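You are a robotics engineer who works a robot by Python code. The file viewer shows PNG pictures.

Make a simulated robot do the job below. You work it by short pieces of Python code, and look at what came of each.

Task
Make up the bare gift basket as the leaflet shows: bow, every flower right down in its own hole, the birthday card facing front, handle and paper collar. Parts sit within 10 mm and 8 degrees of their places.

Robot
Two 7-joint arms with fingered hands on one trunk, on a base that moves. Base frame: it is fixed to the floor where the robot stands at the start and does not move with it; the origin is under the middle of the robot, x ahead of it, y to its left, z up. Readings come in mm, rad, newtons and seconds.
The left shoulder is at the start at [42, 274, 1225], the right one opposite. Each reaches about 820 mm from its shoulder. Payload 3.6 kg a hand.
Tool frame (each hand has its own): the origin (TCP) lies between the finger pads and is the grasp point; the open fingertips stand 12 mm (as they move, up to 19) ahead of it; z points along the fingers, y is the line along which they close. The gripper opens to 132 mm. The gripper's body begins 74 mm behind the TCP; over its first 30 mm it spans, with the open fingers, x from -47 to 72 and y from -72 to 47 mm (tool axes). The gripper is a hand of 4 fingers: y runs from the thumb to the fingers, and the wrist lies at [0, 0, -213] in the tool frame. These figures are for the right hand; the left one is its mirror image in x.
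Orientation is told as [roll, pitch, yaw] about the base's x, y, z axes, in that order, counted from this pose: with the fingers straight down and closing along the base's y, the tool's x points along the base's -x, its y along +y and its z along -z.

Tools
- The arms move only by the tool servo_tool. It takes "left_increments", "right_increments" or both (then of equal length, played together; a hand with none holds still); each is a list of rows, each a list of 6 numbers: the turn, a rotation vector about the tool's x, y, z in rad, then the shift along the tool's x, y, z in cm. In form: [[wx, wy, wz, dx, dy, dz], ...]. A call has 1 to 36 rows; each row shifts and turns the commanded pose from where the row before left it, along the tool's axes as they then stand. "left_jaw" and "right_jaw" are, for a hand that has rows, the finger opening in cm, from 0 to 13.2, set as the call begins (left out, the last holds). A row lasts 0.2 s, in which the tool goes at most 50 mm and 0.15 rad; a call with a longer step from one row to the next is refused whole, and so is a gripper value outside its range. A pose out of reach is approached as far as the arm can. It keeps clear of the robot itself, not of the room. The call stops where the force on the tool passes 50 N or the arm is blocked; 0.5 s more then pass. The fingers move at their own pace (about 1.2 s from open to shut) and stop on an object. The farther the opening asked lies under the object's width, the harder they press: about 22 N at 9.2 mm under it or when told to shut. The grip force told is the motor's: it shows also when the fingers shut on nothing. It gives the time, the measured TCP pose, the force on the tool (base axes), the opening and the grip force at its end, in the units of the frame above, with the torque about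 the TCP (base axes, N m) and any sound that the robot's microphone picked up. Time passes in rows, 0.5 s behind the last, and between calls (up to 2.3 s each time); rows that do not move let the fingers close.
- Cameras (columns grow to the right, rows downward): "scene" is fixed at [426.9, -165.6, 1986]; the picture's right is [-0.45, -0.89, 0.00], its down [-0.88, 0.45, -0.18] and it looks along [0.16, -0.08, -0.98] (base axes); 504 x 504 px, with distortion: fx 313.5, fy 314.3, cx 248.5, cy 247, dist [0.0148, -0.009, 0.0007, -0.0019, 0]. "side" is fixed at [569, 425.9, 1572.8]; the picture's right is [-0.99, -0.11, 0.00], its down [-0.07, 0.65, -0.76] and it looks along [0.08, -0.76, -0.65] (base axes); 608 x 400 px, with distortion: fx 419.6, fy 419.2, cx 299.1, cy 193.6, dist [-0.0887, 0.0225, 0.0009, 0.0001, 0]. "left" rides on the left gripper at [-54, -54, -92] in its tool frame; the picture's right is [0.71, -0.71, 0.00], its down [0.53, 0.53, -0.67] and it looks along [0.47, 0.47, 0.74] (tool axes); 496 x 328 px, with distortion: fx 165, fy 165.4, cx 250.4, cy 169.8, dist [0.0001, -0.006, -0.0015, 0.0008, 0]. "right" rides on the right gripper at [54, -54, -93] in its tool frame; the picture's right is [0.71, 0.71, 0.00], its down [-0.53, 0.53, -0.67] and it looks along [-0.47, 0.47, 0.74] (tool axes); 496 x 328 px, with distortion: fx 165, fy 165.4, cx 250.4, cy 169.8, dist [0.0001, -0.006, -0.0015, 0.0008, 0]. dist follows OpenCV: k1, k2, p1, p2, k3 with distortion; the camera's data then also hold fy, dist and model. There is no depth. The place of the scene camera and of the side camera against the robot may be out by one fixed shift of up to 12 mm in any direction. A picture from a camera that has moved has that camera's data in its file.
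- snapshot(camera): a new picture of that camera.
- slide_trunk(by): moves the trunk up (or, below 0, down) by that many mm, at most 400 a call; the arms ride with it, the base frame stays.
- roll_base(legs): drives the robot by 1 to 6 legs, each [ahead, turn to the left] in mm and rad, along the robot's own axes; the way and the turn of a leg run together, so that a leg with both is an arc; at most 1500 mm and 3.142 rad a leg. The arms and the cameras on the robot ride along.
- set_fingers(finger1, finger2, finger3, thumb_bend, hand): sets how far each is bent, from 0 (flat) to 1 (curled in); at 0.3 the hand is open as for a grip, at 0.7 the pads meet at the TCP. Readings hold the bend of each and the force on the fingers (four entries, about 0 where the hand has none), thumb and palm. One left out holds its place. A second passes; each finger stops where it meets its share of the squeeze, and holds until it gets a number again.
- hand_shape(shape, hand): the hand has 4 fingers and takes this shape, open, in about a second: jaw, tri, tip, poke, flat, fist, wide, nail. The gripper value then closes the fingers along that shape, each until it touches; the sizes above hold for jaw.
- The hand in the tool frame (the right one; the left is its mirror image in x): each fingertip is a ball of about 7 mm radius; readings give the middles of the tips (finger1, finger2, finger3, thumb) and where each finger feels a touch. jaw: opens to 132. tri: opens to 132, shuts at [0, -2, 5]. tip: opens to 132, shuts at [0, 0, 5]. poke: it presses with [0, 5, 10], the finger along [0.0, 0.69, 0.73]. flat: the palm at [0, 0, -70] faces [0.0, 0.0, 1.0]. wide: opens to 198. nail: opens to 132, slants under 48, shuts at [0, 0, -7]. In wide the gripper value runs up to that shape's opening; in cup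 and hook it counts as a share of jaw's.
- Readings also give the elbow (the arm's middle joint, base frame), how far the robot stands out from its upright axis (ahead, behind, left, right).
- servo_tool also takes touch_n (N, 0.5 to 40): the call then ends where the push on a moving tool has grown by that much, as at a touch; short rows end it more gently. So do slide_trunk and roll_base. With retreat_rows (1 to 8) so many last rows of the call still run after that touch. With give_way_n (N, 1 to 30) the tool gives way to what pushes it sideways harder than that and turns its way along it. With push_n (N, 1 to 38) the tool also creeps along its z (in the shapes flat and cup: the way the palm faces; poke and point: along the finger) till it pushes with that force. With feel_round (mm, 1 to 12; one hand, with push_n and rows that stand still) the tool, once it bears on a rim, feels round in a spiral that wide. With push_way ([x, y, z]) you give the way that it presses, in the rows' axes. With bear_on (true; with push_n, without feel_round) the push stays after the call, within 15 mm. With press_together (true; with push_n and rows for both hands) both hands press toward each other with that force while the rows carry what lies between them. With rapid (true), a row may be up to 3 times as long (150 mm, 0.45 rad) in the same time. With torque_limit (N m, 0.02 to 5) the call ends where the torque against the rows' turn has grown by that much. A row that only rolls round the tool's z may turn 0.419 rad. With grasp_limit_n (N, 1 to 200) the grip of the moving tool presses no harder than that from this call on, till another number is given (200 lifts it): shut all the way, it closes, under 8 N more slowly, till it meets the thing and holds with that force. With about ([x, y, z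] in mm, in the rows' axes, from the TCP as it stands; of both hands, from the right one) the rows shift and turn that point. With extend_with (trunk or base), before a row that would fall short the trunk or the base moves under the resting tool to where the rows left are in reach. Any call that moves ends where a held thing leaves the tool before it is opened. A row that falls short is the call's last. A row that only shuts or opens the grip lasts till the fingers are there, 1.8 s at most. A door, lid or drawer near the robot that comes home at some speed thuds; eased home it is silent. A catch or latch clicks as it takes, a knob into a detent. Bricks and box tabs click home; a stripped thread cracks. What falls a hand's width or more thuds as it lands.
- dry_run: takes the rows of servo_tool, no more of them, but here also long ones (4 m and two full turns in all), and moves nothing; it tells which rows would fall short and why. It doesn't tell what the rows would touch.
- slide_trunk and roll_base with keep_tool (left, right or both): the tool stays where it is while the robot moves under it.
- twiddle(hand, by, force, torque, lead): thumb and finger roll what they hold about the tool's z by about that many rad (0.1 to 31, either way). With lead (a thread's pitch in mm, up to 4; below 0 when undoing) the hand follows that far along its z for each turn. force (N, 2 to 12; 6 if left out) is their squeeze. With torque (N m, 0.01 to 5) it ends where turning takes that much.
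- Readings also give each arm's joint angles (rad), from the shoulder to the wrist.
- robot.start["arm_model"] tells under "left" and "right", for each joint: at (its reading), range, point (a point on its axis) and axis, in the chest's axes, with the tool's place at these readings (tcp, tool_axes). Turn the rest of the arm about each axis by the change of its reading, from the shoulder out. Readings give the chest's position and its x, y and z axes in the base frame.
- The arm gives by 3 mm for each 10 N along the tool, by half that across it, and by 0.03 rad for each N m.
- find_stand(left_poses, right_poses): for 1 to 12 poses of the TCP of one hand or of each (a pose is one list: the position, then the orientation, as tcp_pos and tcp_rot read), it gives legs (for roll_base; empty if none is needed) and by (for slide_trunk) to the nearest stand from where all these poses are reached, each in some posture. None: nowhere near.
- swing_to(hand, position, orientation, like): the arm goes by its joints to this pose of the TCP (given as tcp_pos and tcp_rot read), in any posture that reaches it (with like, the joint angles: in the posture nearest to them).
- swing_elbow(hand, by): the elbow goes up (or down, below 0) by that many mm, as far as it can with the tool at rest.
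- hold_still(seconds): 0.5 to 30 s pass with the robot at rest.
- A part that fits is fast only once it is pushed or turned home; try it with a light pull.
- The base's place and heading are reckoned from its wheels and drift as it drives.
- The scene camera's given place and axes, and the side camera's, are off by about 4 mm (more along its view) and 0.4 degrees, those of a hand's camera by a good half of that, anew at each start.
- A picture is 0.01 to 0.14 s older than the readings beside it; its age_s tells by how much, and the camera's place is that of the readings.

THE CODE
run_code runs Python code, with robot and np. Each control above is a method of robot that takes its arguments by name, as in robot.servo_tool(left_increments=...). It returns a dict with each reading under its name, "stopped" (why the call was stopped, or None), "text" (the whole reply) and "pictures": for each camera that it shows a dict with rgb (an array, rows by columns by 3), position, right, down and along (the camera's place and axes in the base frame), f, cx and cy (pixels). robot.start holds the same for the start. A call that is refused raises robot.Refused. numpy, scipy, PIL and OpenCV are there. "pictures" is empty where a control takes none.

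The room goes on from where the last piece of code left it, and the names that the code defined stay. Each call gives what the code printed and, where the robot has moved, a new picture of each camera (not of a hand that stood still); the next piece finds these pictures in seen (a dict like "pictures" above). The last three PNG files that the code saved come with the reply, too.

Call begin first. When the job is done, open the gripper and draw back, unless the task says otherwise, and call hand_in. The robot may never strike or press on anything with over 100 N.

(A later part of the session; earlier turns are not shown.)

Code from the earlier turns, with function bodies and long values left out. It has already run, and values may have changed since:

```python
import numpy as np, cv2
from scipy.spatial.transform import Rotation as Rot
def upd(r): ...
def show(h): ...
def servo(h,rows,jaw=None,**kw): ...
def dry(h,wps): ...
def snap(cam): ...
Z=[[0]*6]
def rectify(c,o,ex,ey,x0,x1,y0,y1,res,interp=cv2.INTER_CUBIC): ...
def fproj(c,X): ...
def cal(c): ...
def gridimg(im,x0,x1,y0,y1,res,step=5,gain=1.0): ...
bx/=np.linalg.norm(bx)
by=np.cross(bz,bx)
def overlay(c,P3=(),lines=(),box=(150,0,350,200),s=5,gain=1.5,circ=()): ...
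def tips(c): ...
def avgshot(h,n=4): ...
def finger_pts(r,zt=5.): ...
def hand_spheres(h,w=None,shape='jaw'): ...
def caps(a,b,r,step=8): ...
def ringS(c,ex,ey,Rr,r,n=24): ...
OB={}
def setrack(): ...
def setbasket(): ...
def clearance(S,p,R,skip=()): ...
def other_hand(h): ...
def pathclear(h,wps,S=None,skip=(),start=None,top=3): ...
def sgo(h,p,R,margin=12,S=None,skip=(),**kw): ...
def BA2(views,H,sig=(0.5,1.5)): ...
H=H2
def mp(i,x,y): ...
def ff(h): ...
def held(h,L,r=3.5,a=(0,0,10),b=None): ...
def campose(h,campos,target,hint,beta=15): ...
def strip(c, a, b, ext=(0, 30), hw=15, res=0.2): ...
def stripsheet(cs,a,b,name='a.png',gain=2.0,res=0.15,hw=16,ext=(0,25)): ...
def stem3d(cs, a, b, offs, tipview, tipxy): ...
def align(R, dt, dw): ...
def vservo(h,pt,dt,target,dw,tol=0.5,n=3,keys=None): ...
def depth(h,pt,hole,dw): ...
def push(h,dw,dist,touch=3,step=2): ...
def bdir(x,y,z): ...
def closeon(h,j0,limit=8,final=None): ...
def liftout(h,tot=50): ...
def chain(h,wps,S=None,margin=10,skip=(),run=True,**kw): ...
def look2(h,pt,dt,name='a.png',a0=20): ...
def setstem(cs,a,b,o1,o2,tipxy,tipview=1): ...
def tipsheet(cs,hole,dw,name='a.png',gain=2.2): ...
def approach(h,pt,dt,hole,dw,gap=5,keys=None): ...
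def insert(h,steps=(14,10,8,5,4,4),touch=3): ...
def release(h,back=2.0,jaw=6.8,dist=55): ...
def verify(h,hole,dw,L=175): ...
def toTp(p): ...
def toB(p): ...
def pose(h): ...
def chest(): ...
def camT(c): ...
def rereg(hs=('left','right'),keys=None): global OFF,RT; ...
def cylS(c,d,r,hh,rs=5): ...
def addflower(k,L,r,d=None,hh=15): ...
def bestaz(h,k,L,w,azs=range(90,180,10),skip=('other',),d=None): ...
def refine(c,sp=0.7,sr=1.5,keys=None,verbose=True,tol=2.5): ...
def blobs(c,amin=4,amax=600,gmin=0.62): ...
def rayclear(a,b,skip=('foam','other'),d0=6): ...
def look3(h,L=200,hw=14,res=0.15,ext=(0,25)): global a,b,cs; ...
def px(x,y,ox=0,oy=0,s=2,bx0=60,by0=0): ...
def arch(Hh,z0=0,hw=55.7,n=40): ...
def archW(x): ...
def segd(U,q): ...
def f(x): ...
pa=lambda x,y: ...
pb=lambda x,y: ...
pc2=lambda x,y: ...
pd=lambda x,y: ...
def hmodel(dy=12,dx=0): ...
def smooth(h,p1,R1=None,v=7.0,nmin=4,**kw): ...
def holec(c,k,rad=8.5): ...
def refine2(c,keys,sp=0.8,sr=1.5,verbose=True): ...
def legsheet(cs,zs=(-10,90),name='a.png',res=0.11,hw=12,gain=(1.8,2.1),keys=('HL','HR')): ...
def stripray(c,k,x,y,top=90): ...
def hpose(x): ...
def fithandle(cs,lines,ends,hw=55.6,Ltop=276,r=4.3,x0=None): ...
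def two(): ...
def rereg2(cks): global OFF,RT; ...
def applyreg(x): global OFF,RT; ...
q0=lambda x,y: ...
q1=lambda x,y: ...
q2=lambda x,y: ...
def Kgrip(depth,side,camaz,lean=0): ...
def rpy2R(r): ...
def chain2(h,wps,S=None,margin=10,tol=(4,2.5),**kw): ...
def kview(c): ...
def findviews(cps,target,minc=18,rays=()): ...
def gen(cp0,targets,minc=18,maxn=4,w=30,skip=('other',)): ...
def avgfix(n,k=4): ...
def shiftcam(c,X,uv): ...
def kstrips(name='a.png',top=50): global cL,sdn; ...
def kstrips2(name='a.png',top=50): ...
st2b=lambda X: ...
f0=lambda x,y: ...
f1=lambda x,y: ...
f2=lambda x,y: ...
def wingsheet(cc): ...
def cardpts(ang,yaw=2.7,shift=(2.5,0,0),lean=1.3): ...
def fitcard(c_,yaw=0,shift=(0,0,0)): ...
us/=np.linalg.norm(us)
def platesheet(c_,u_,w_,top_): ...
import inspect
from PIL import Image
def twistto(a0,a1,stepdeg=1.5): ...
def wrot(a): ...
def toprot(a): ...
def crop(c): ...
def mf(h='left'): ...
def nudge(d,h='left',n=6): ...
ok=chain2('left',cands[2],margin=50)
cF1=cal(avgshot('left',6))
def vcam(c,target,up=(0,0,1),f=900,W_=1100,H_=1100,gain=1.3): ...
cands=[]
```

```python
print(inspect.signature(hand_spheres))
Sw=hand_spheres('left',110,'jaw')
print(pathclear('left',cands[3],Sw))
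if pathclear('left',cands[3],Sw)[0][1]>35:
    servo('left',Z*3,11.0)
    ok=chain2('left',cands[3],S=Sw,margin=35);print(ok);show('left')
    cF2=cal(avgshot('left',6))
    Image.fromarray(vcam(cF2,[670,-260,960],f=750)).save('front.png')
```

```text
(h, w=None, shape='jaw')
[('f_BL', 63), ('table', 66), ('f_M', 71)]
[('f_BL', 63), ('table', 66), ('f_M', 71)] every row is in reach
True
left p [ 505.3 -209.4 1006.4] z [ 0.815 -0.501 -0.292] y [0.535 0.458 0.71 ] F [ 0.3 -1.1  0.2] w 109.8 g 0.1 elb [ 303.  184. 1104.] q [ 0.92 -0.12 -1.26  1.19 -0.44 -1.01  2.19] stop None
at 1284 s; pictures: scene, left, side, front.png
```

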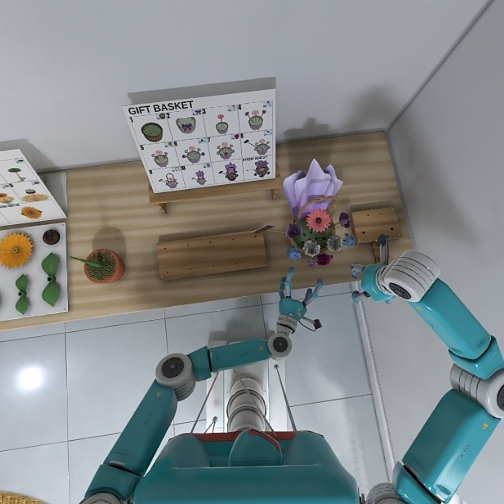

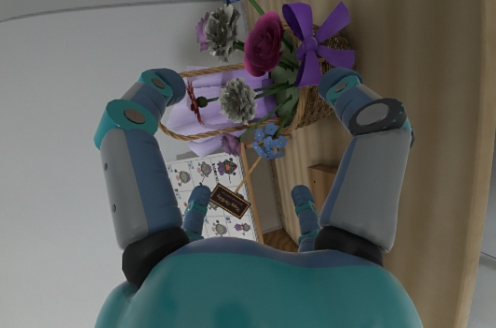

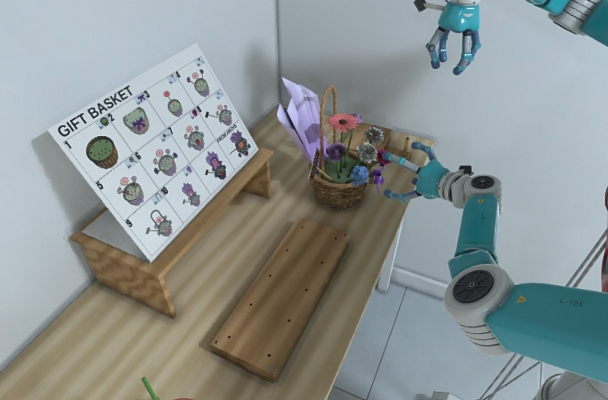

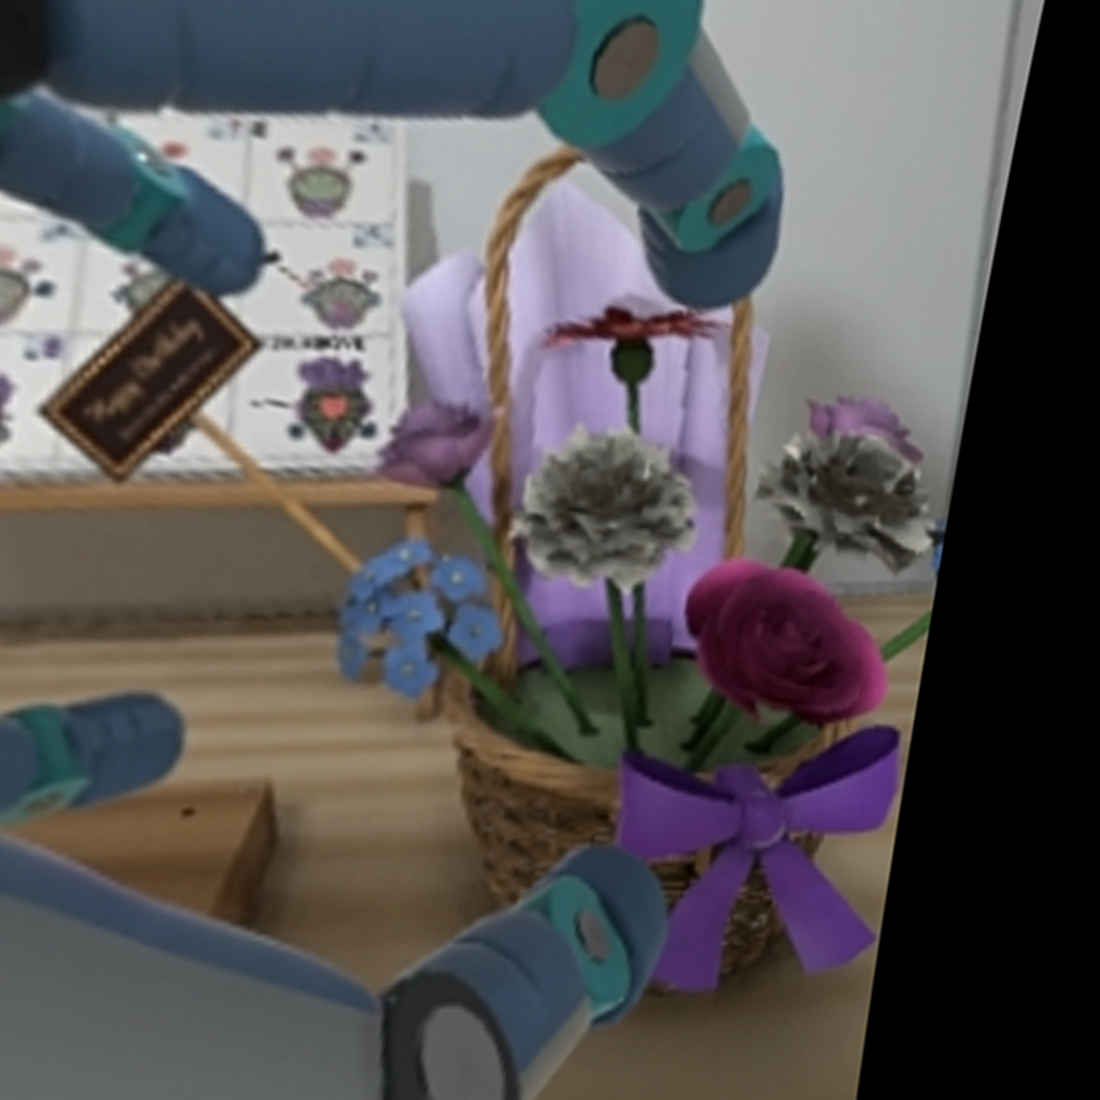

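```python
for k,O in OB.items(): print(k,len(O),O[np.argmax(O[:,3])].round(0), O[:,2].max().round(0))
Qy=Rot.from_euler('z',5.0,degrees=True).as_matrix()
G_=np.array([680,-298,877.7])
mapb=lambda X:(np.atleast_2d(X)-H['G'])@Qy.T+G_
im=overlay(cF2,P3=[mapb(H[k])[0] for k in ['G','PL','PR','WL','WR','BL','BR','M','C']],circ=[(mapb(O[np.argmax(O[:,3])][:3])[0],O[:,3].max()) for k,O in OB.items() if k.startswith('f_')],box=(140,0,370,230),s=5,gain=1.3)
Image.fromarray(np.rot90(im,-1).copy()).save('ov.png')
bxn=Qy@bx;byn=Qy@by
o=G_-byn*92+[0,0,15]
Image.fromarray(gridimg(rectify(cF2,o,bxn,np.array([0,0,1.]),-70,70,-70,50,0.13),-70,70,-70,50,0.13,10,1.5)).save('bow.png')
```

```text
rim 50 [ 673. -377.  892.    8.] 892.0
foam 79 [ 674. -300.  868.   10.] 868.0
bow 14 [ 569. -260.  904.   12.] 904.0
leaf 384 [845. 240. 955.  12.] 1221.0
other 56 [ 464. -323. 1441.   62.] 1441.0
pot 33 [658. 437. 850.  60.] 1090.0
f_G 111 [ 677. -309. 1043.   10.] 1043.0
f_PR 99 [ 666. -383. 1001.   15.] 1019.0
f_PL 99 [ 670. -217. 1001.   15.] 1018.0
f_WL 98 [ 602. -262.  989.   16.] 1007.0
f_WR 98 [ 601. -335.  989.   16.] 1007.0
f_BR 95 [ 603. -393.  955.   13.] 974.0
f_BL 95 [ 607. -205.  955.   13.] 974.0
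f_M 95 [ 563. -298.  959.   15.] 980.0
f_C 73 [ 678. -251.  878.    3.] 1058.0
handle 70 [ 709. -243.  878.    7.] 1120.0
collar 413 [ 727. -254.  890.    9.] 1133.0
at 1284 s; pictures: ov.png, bow.png
```

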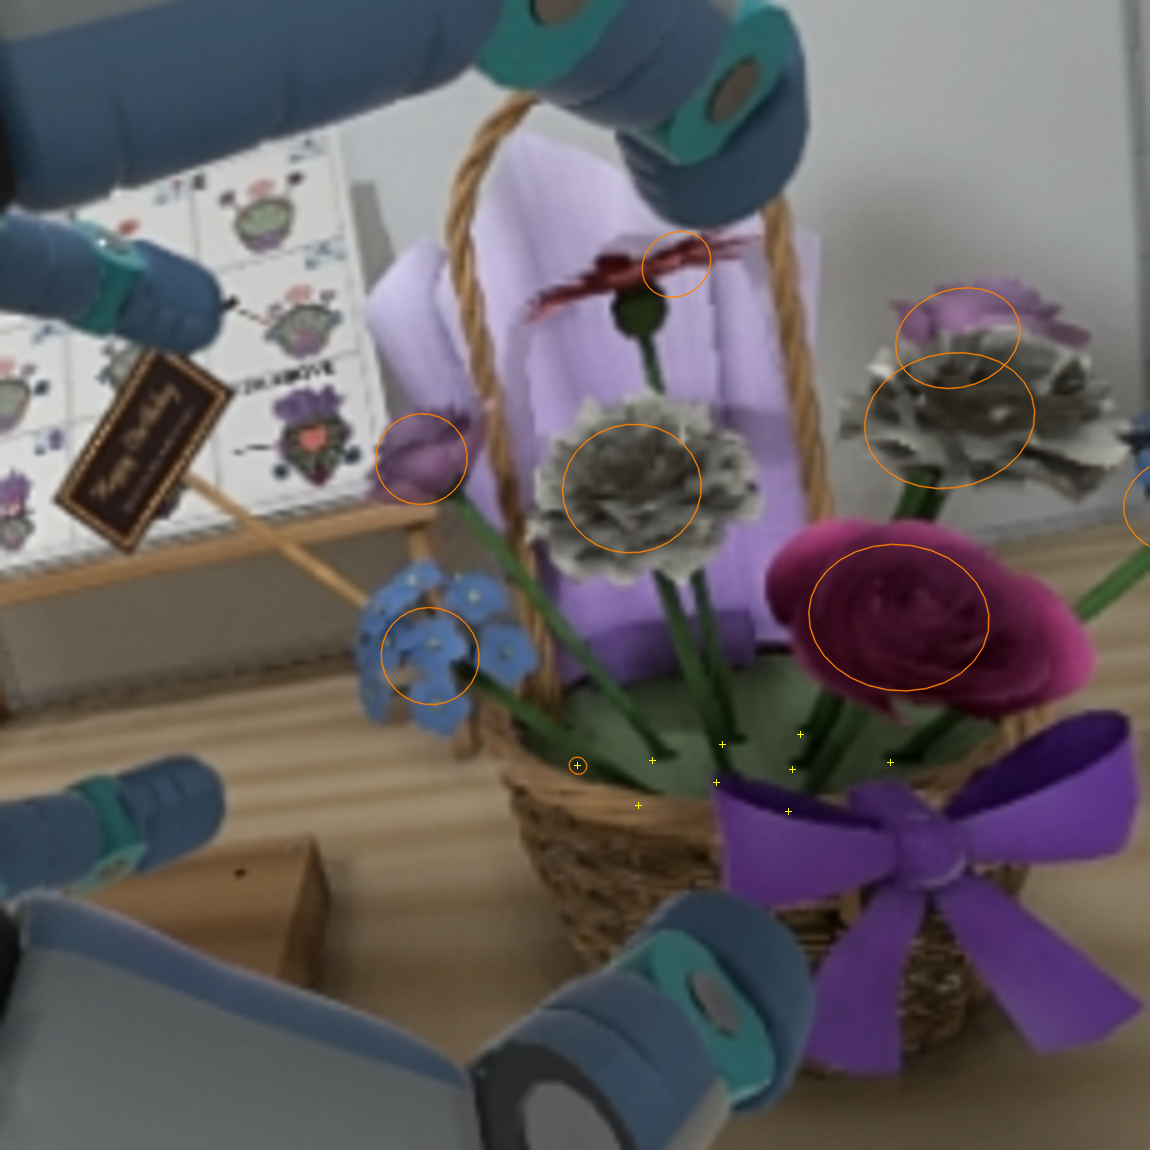

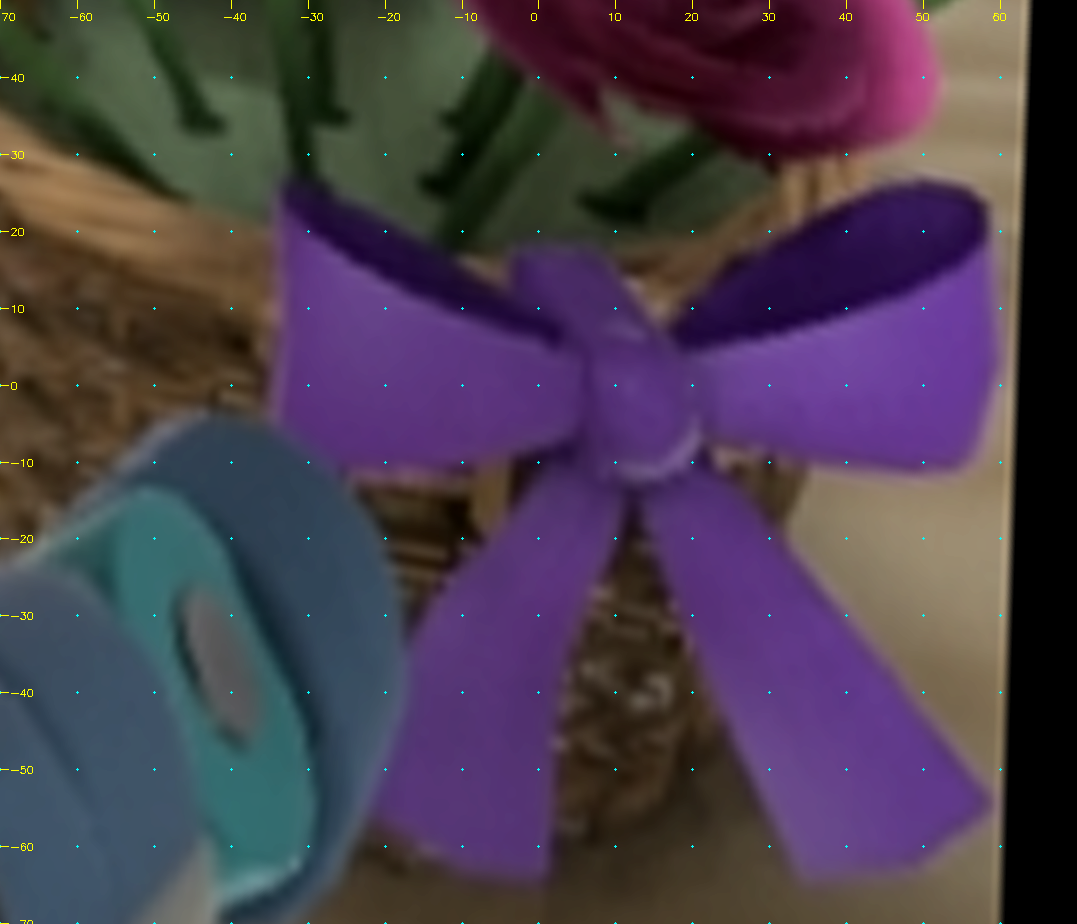

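```python
p,R=pose('left')
ok=chain2('left',[(p+np.array([-45,110,40.]),R)],S=Sw,margin=35);print(ok);show('left')
servo('right',Z*3,9.0);show('right')
upd(robot.hold_still(seconds=10))
cF3=cal(avgshot('left',4))
sc=snap('scene')['rgb'];sd=snap('side')['rgb']
a=cv2.resize(sc[140:290,230:420],None,fx=5,fy=5,interpolation=cv2.INTER_CUBIC);b=cv2.resize(sd[65:215,260:450],None,fx=5,fy=5,interpolation=cv2.INTER_CUBIC)
Image.fromarray(np.vstack([a,b])).save('fin.png')
Image.fromarray(vcam(cF3,[670,-260,960],f=1000)).save('front.png')
```

```text
[('f_BL', 69), ('f_M', 78), ('f_WL', 93)] every row is in reach
True
left p [ 459.2  -97.4 1045.9] z [ 0.815 -0.5   -0.292] y [0.535 0.459 0.709] F [-0.8 -0.5  0. ] w 109.8 g 0.0 elb [ 321.  297. 1085.] q [ 0.8   0.23 -1.29  1.86 -0.39 -1.28  2.06] stop None
right p [ 463.  -322.9 1228.1] z [-0.003 -0.001 -1.   ] y [-0.821 -0.571  0.003] F [-0.3 -0.3 -0.8] w 87.9 g 0.2 elb [ 237. -471. 1340.] q [ 1.36  1.04 -0.85  1.57 -1.51  1.94  0.08] stop None
at 1297 s; pictures: scene, right, left, side, fin.png, front.png
```

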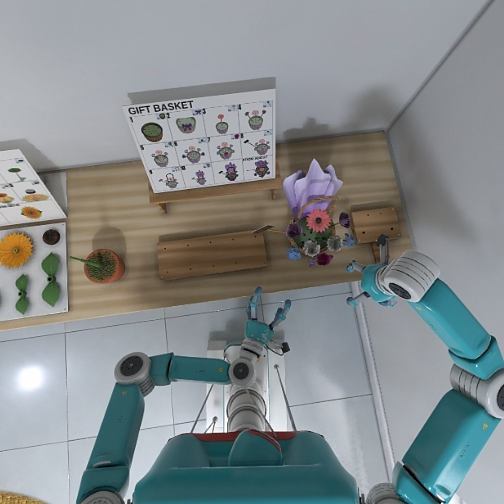

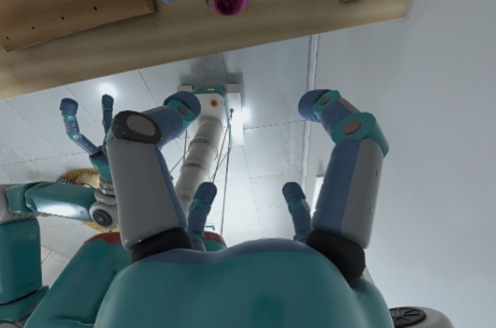

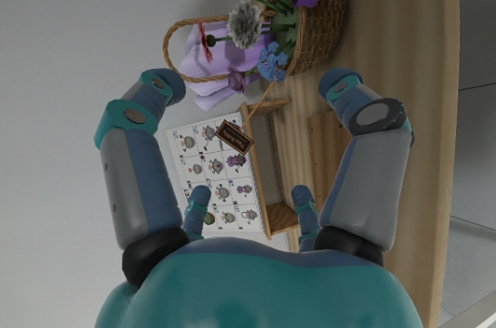

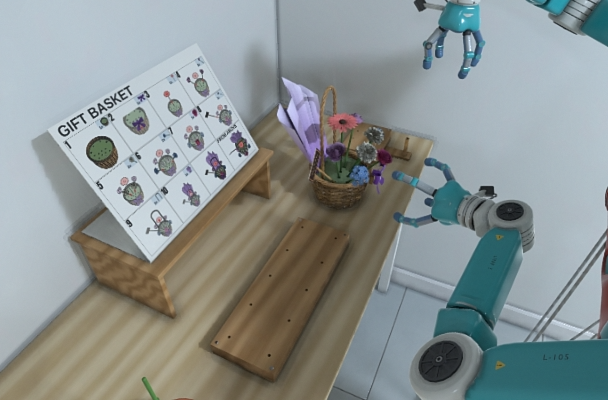

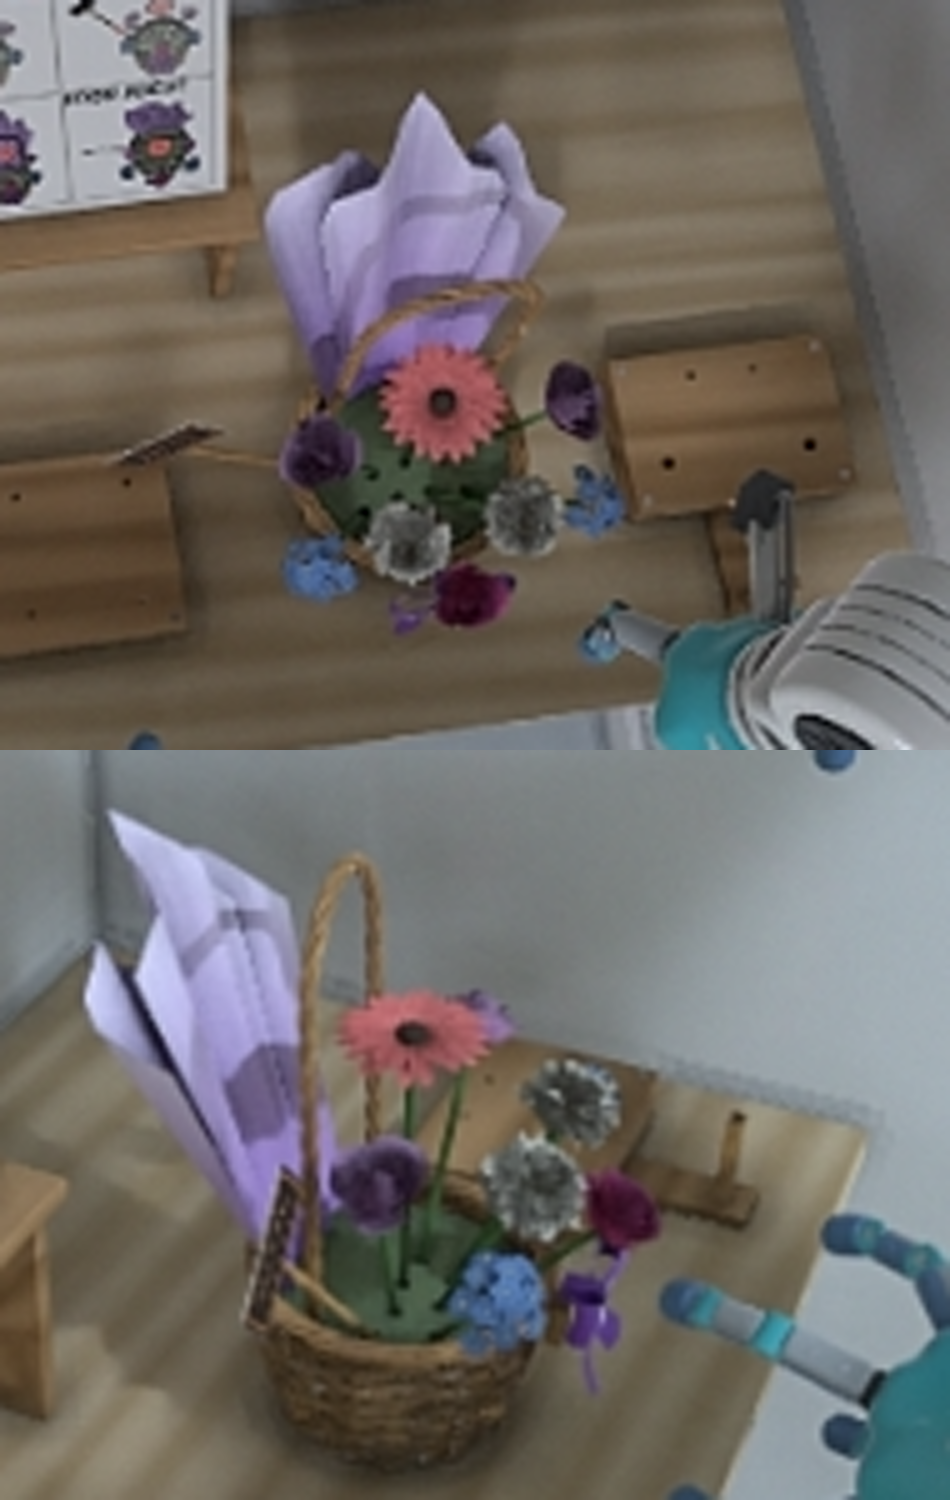

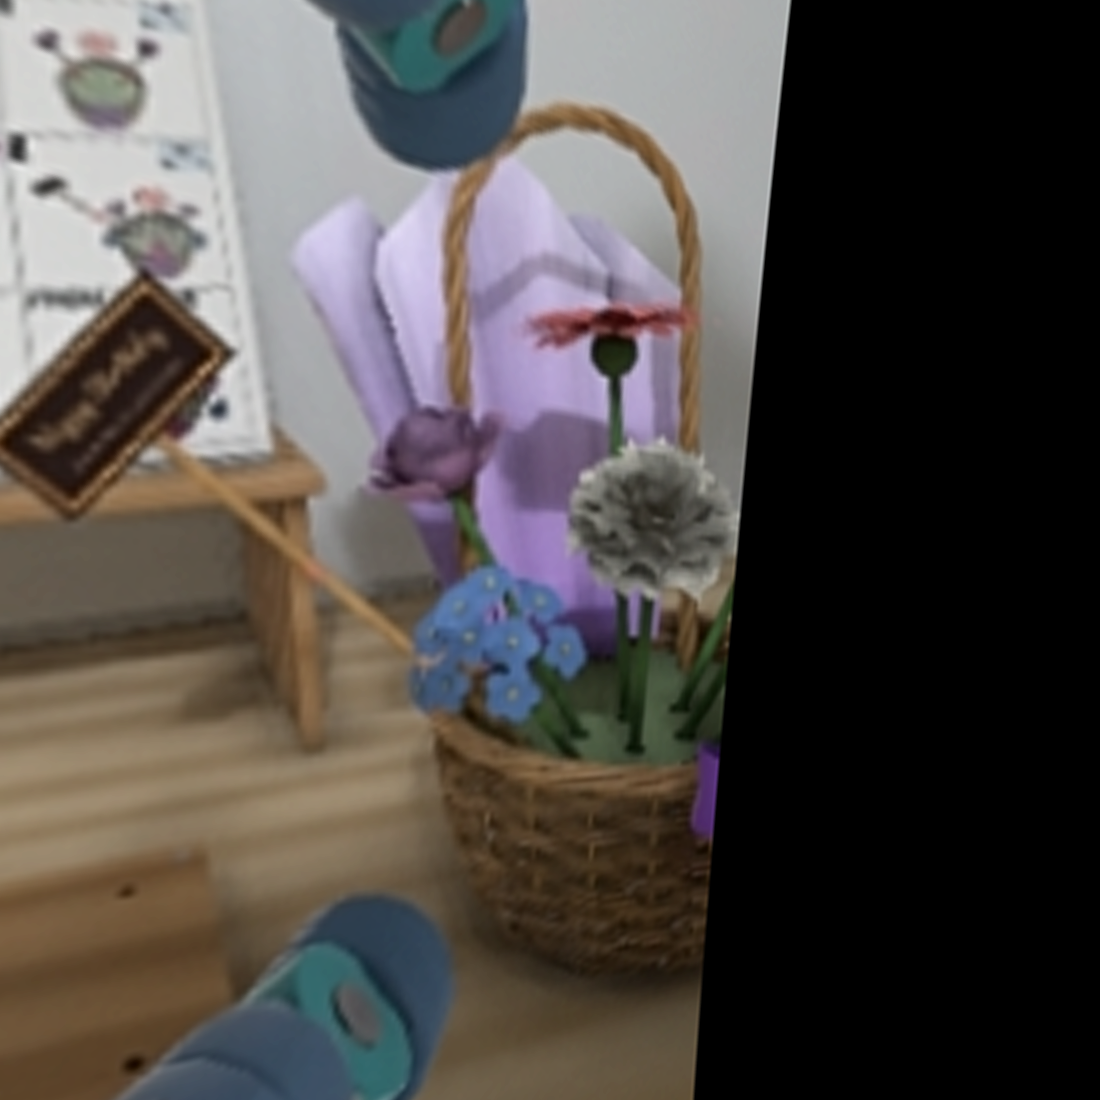

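```python
def vray(c,target,f,uv,W_=1100,H_=1100,up=(0,0,1)):
    d=np.array(target,float)-c['position'];d/=np.linalg.norm(d);rt=np.cross(d,up);rt/=np.linalg.norm(rt);dn=np.cross(d,rt)
    r=d+(uv[0]-W_/2)/f*rt+(uv[1]-H_/2)/f*dn;return r/np.linalg.norm(r)
ims=[]
for c in (cF2,cF3):
    ims.append(vcam(c,[684,-113,1023],f=2000,W_=800,H_=800,gain=1.5))
Image.fromarray(np.hstack(ims)).save('card.png')
# side view now against the one taken right after the left hand had let go and the base backed off
sds=np.mean([snap('side')['rgb'].astype(float) for i in range(4)],0).astype(np.uint8)
Image.fromarray(cv2.resize(sds[135:195,295:345],None,fx=14,fy=14,interpolation=cv2.INTER_CUBIC)).save('sd.png')
print(cF2['position'],cF3['position'])
```

```text
[ 390.32  -222.552 1029.956] [ 345.282 -110.825 1069.244]
at 1297 s; pictures: card.png, sd.png
```

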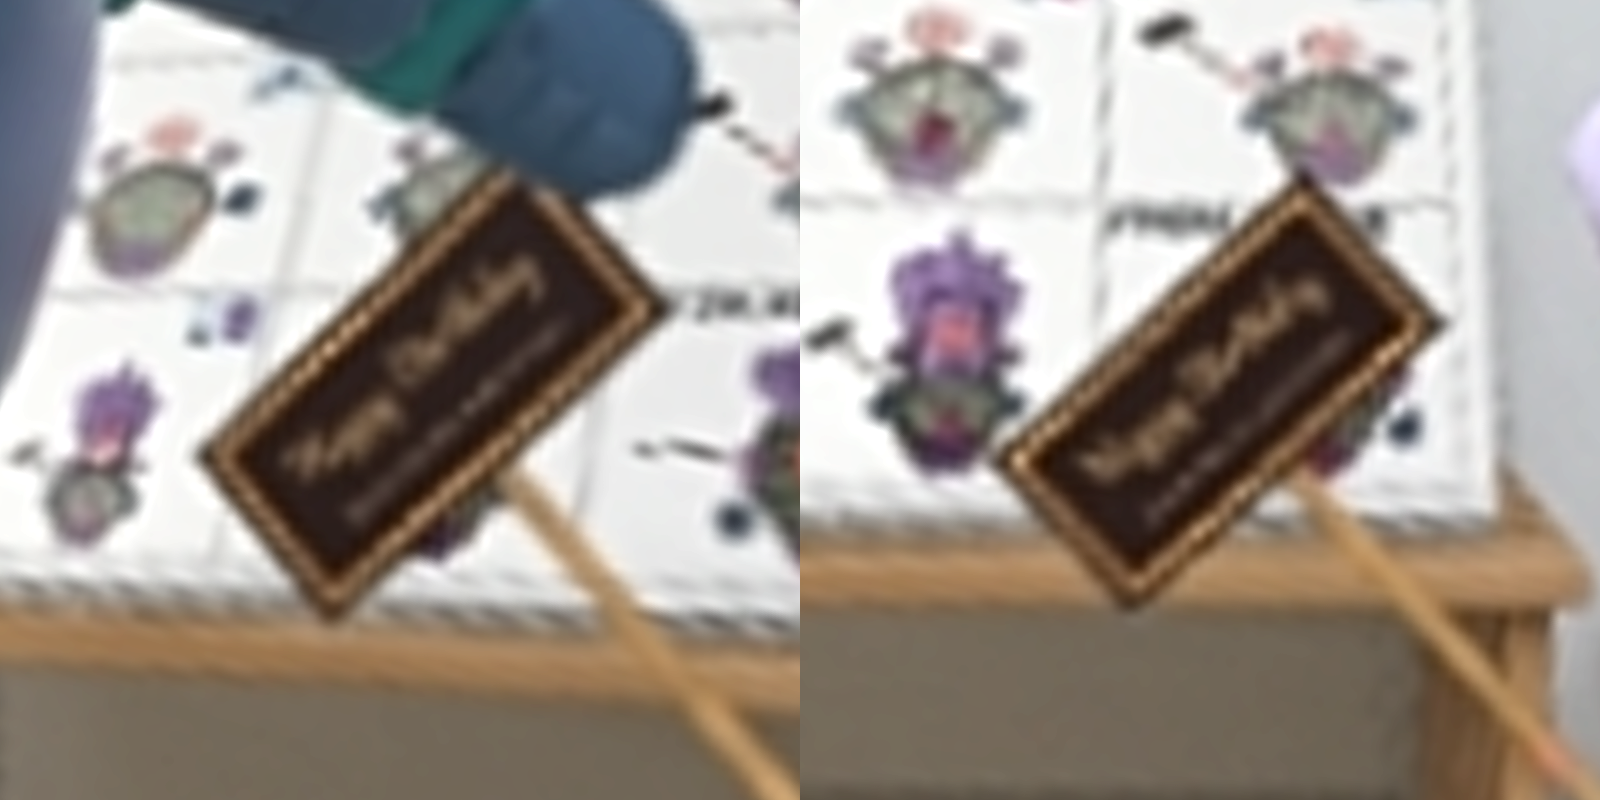

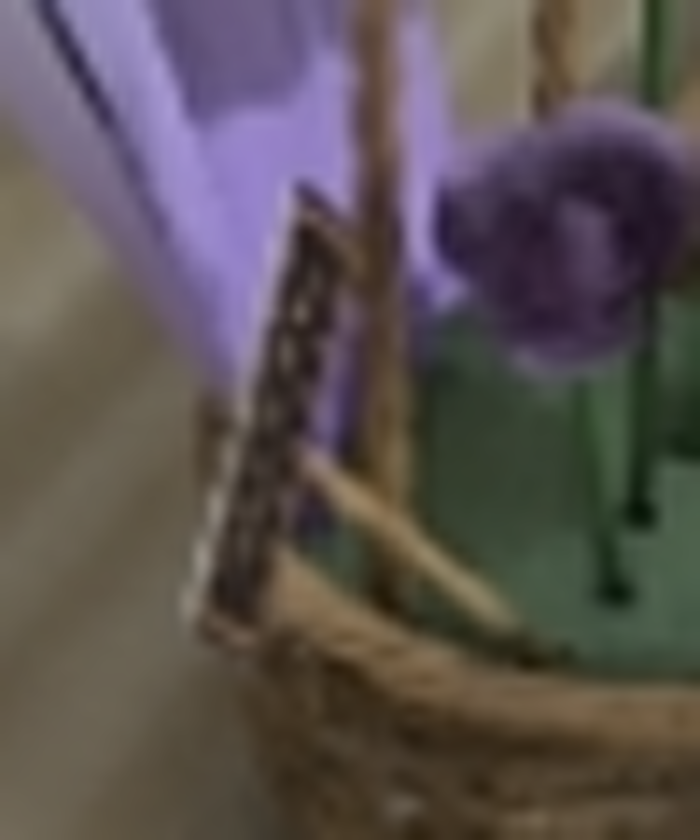

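```python
A_=[(198,457),(517,155),(673,307),(333,627)];B_=[(189,460),(506,170),(647,322),(331,612)]
Pq=[]
for a,b in zip(A_,B_):
    M_=np.zeros((3,3));v_=np.zeros(3)
    for c,uv in ((cF2,a),(cF3,b)):
        d=vray(c,[684,-113,1023],2000,uv,800,800);m=np.eye(3)-np.outer(d,d);M_+=m;v_+=m@c['position']
    Pq.append(np.linalg.solve(M_,v_))
Pq=np.array(Pq);print(Pq.round(1))
n_=np.linalg.svd(Pq-Pq.mean(0))[2][2];n_*=-np.sign(n_[0])
print('az',np.degrees(np.arctan2(-n_[1],-n_[0])),'el',np.degrees(np.arcsin(n_[2])))
nr=np.cross(wrot(29.9),us);print('at release az',np.degrees(np.arctan2(-nr[1],-nr[0])),'el',np.degrees(np.arcsin(nr[2])))
```

```text
[[ 685.8  -76.8 1012.8]
 [ 688.3 -130.9 1061.5]
 [ 686.8 -155.6 1036.7]
 [ 684.8 -101.1  986.2]]
az -0.1287669326588651 el 2.686672479754676
at release az 1.2181640926306951 el 4.393822712902803
at 1297 s; pictures: none, as the robot has not moved
```

Request:
hand_in()

```text
Handed in.
```

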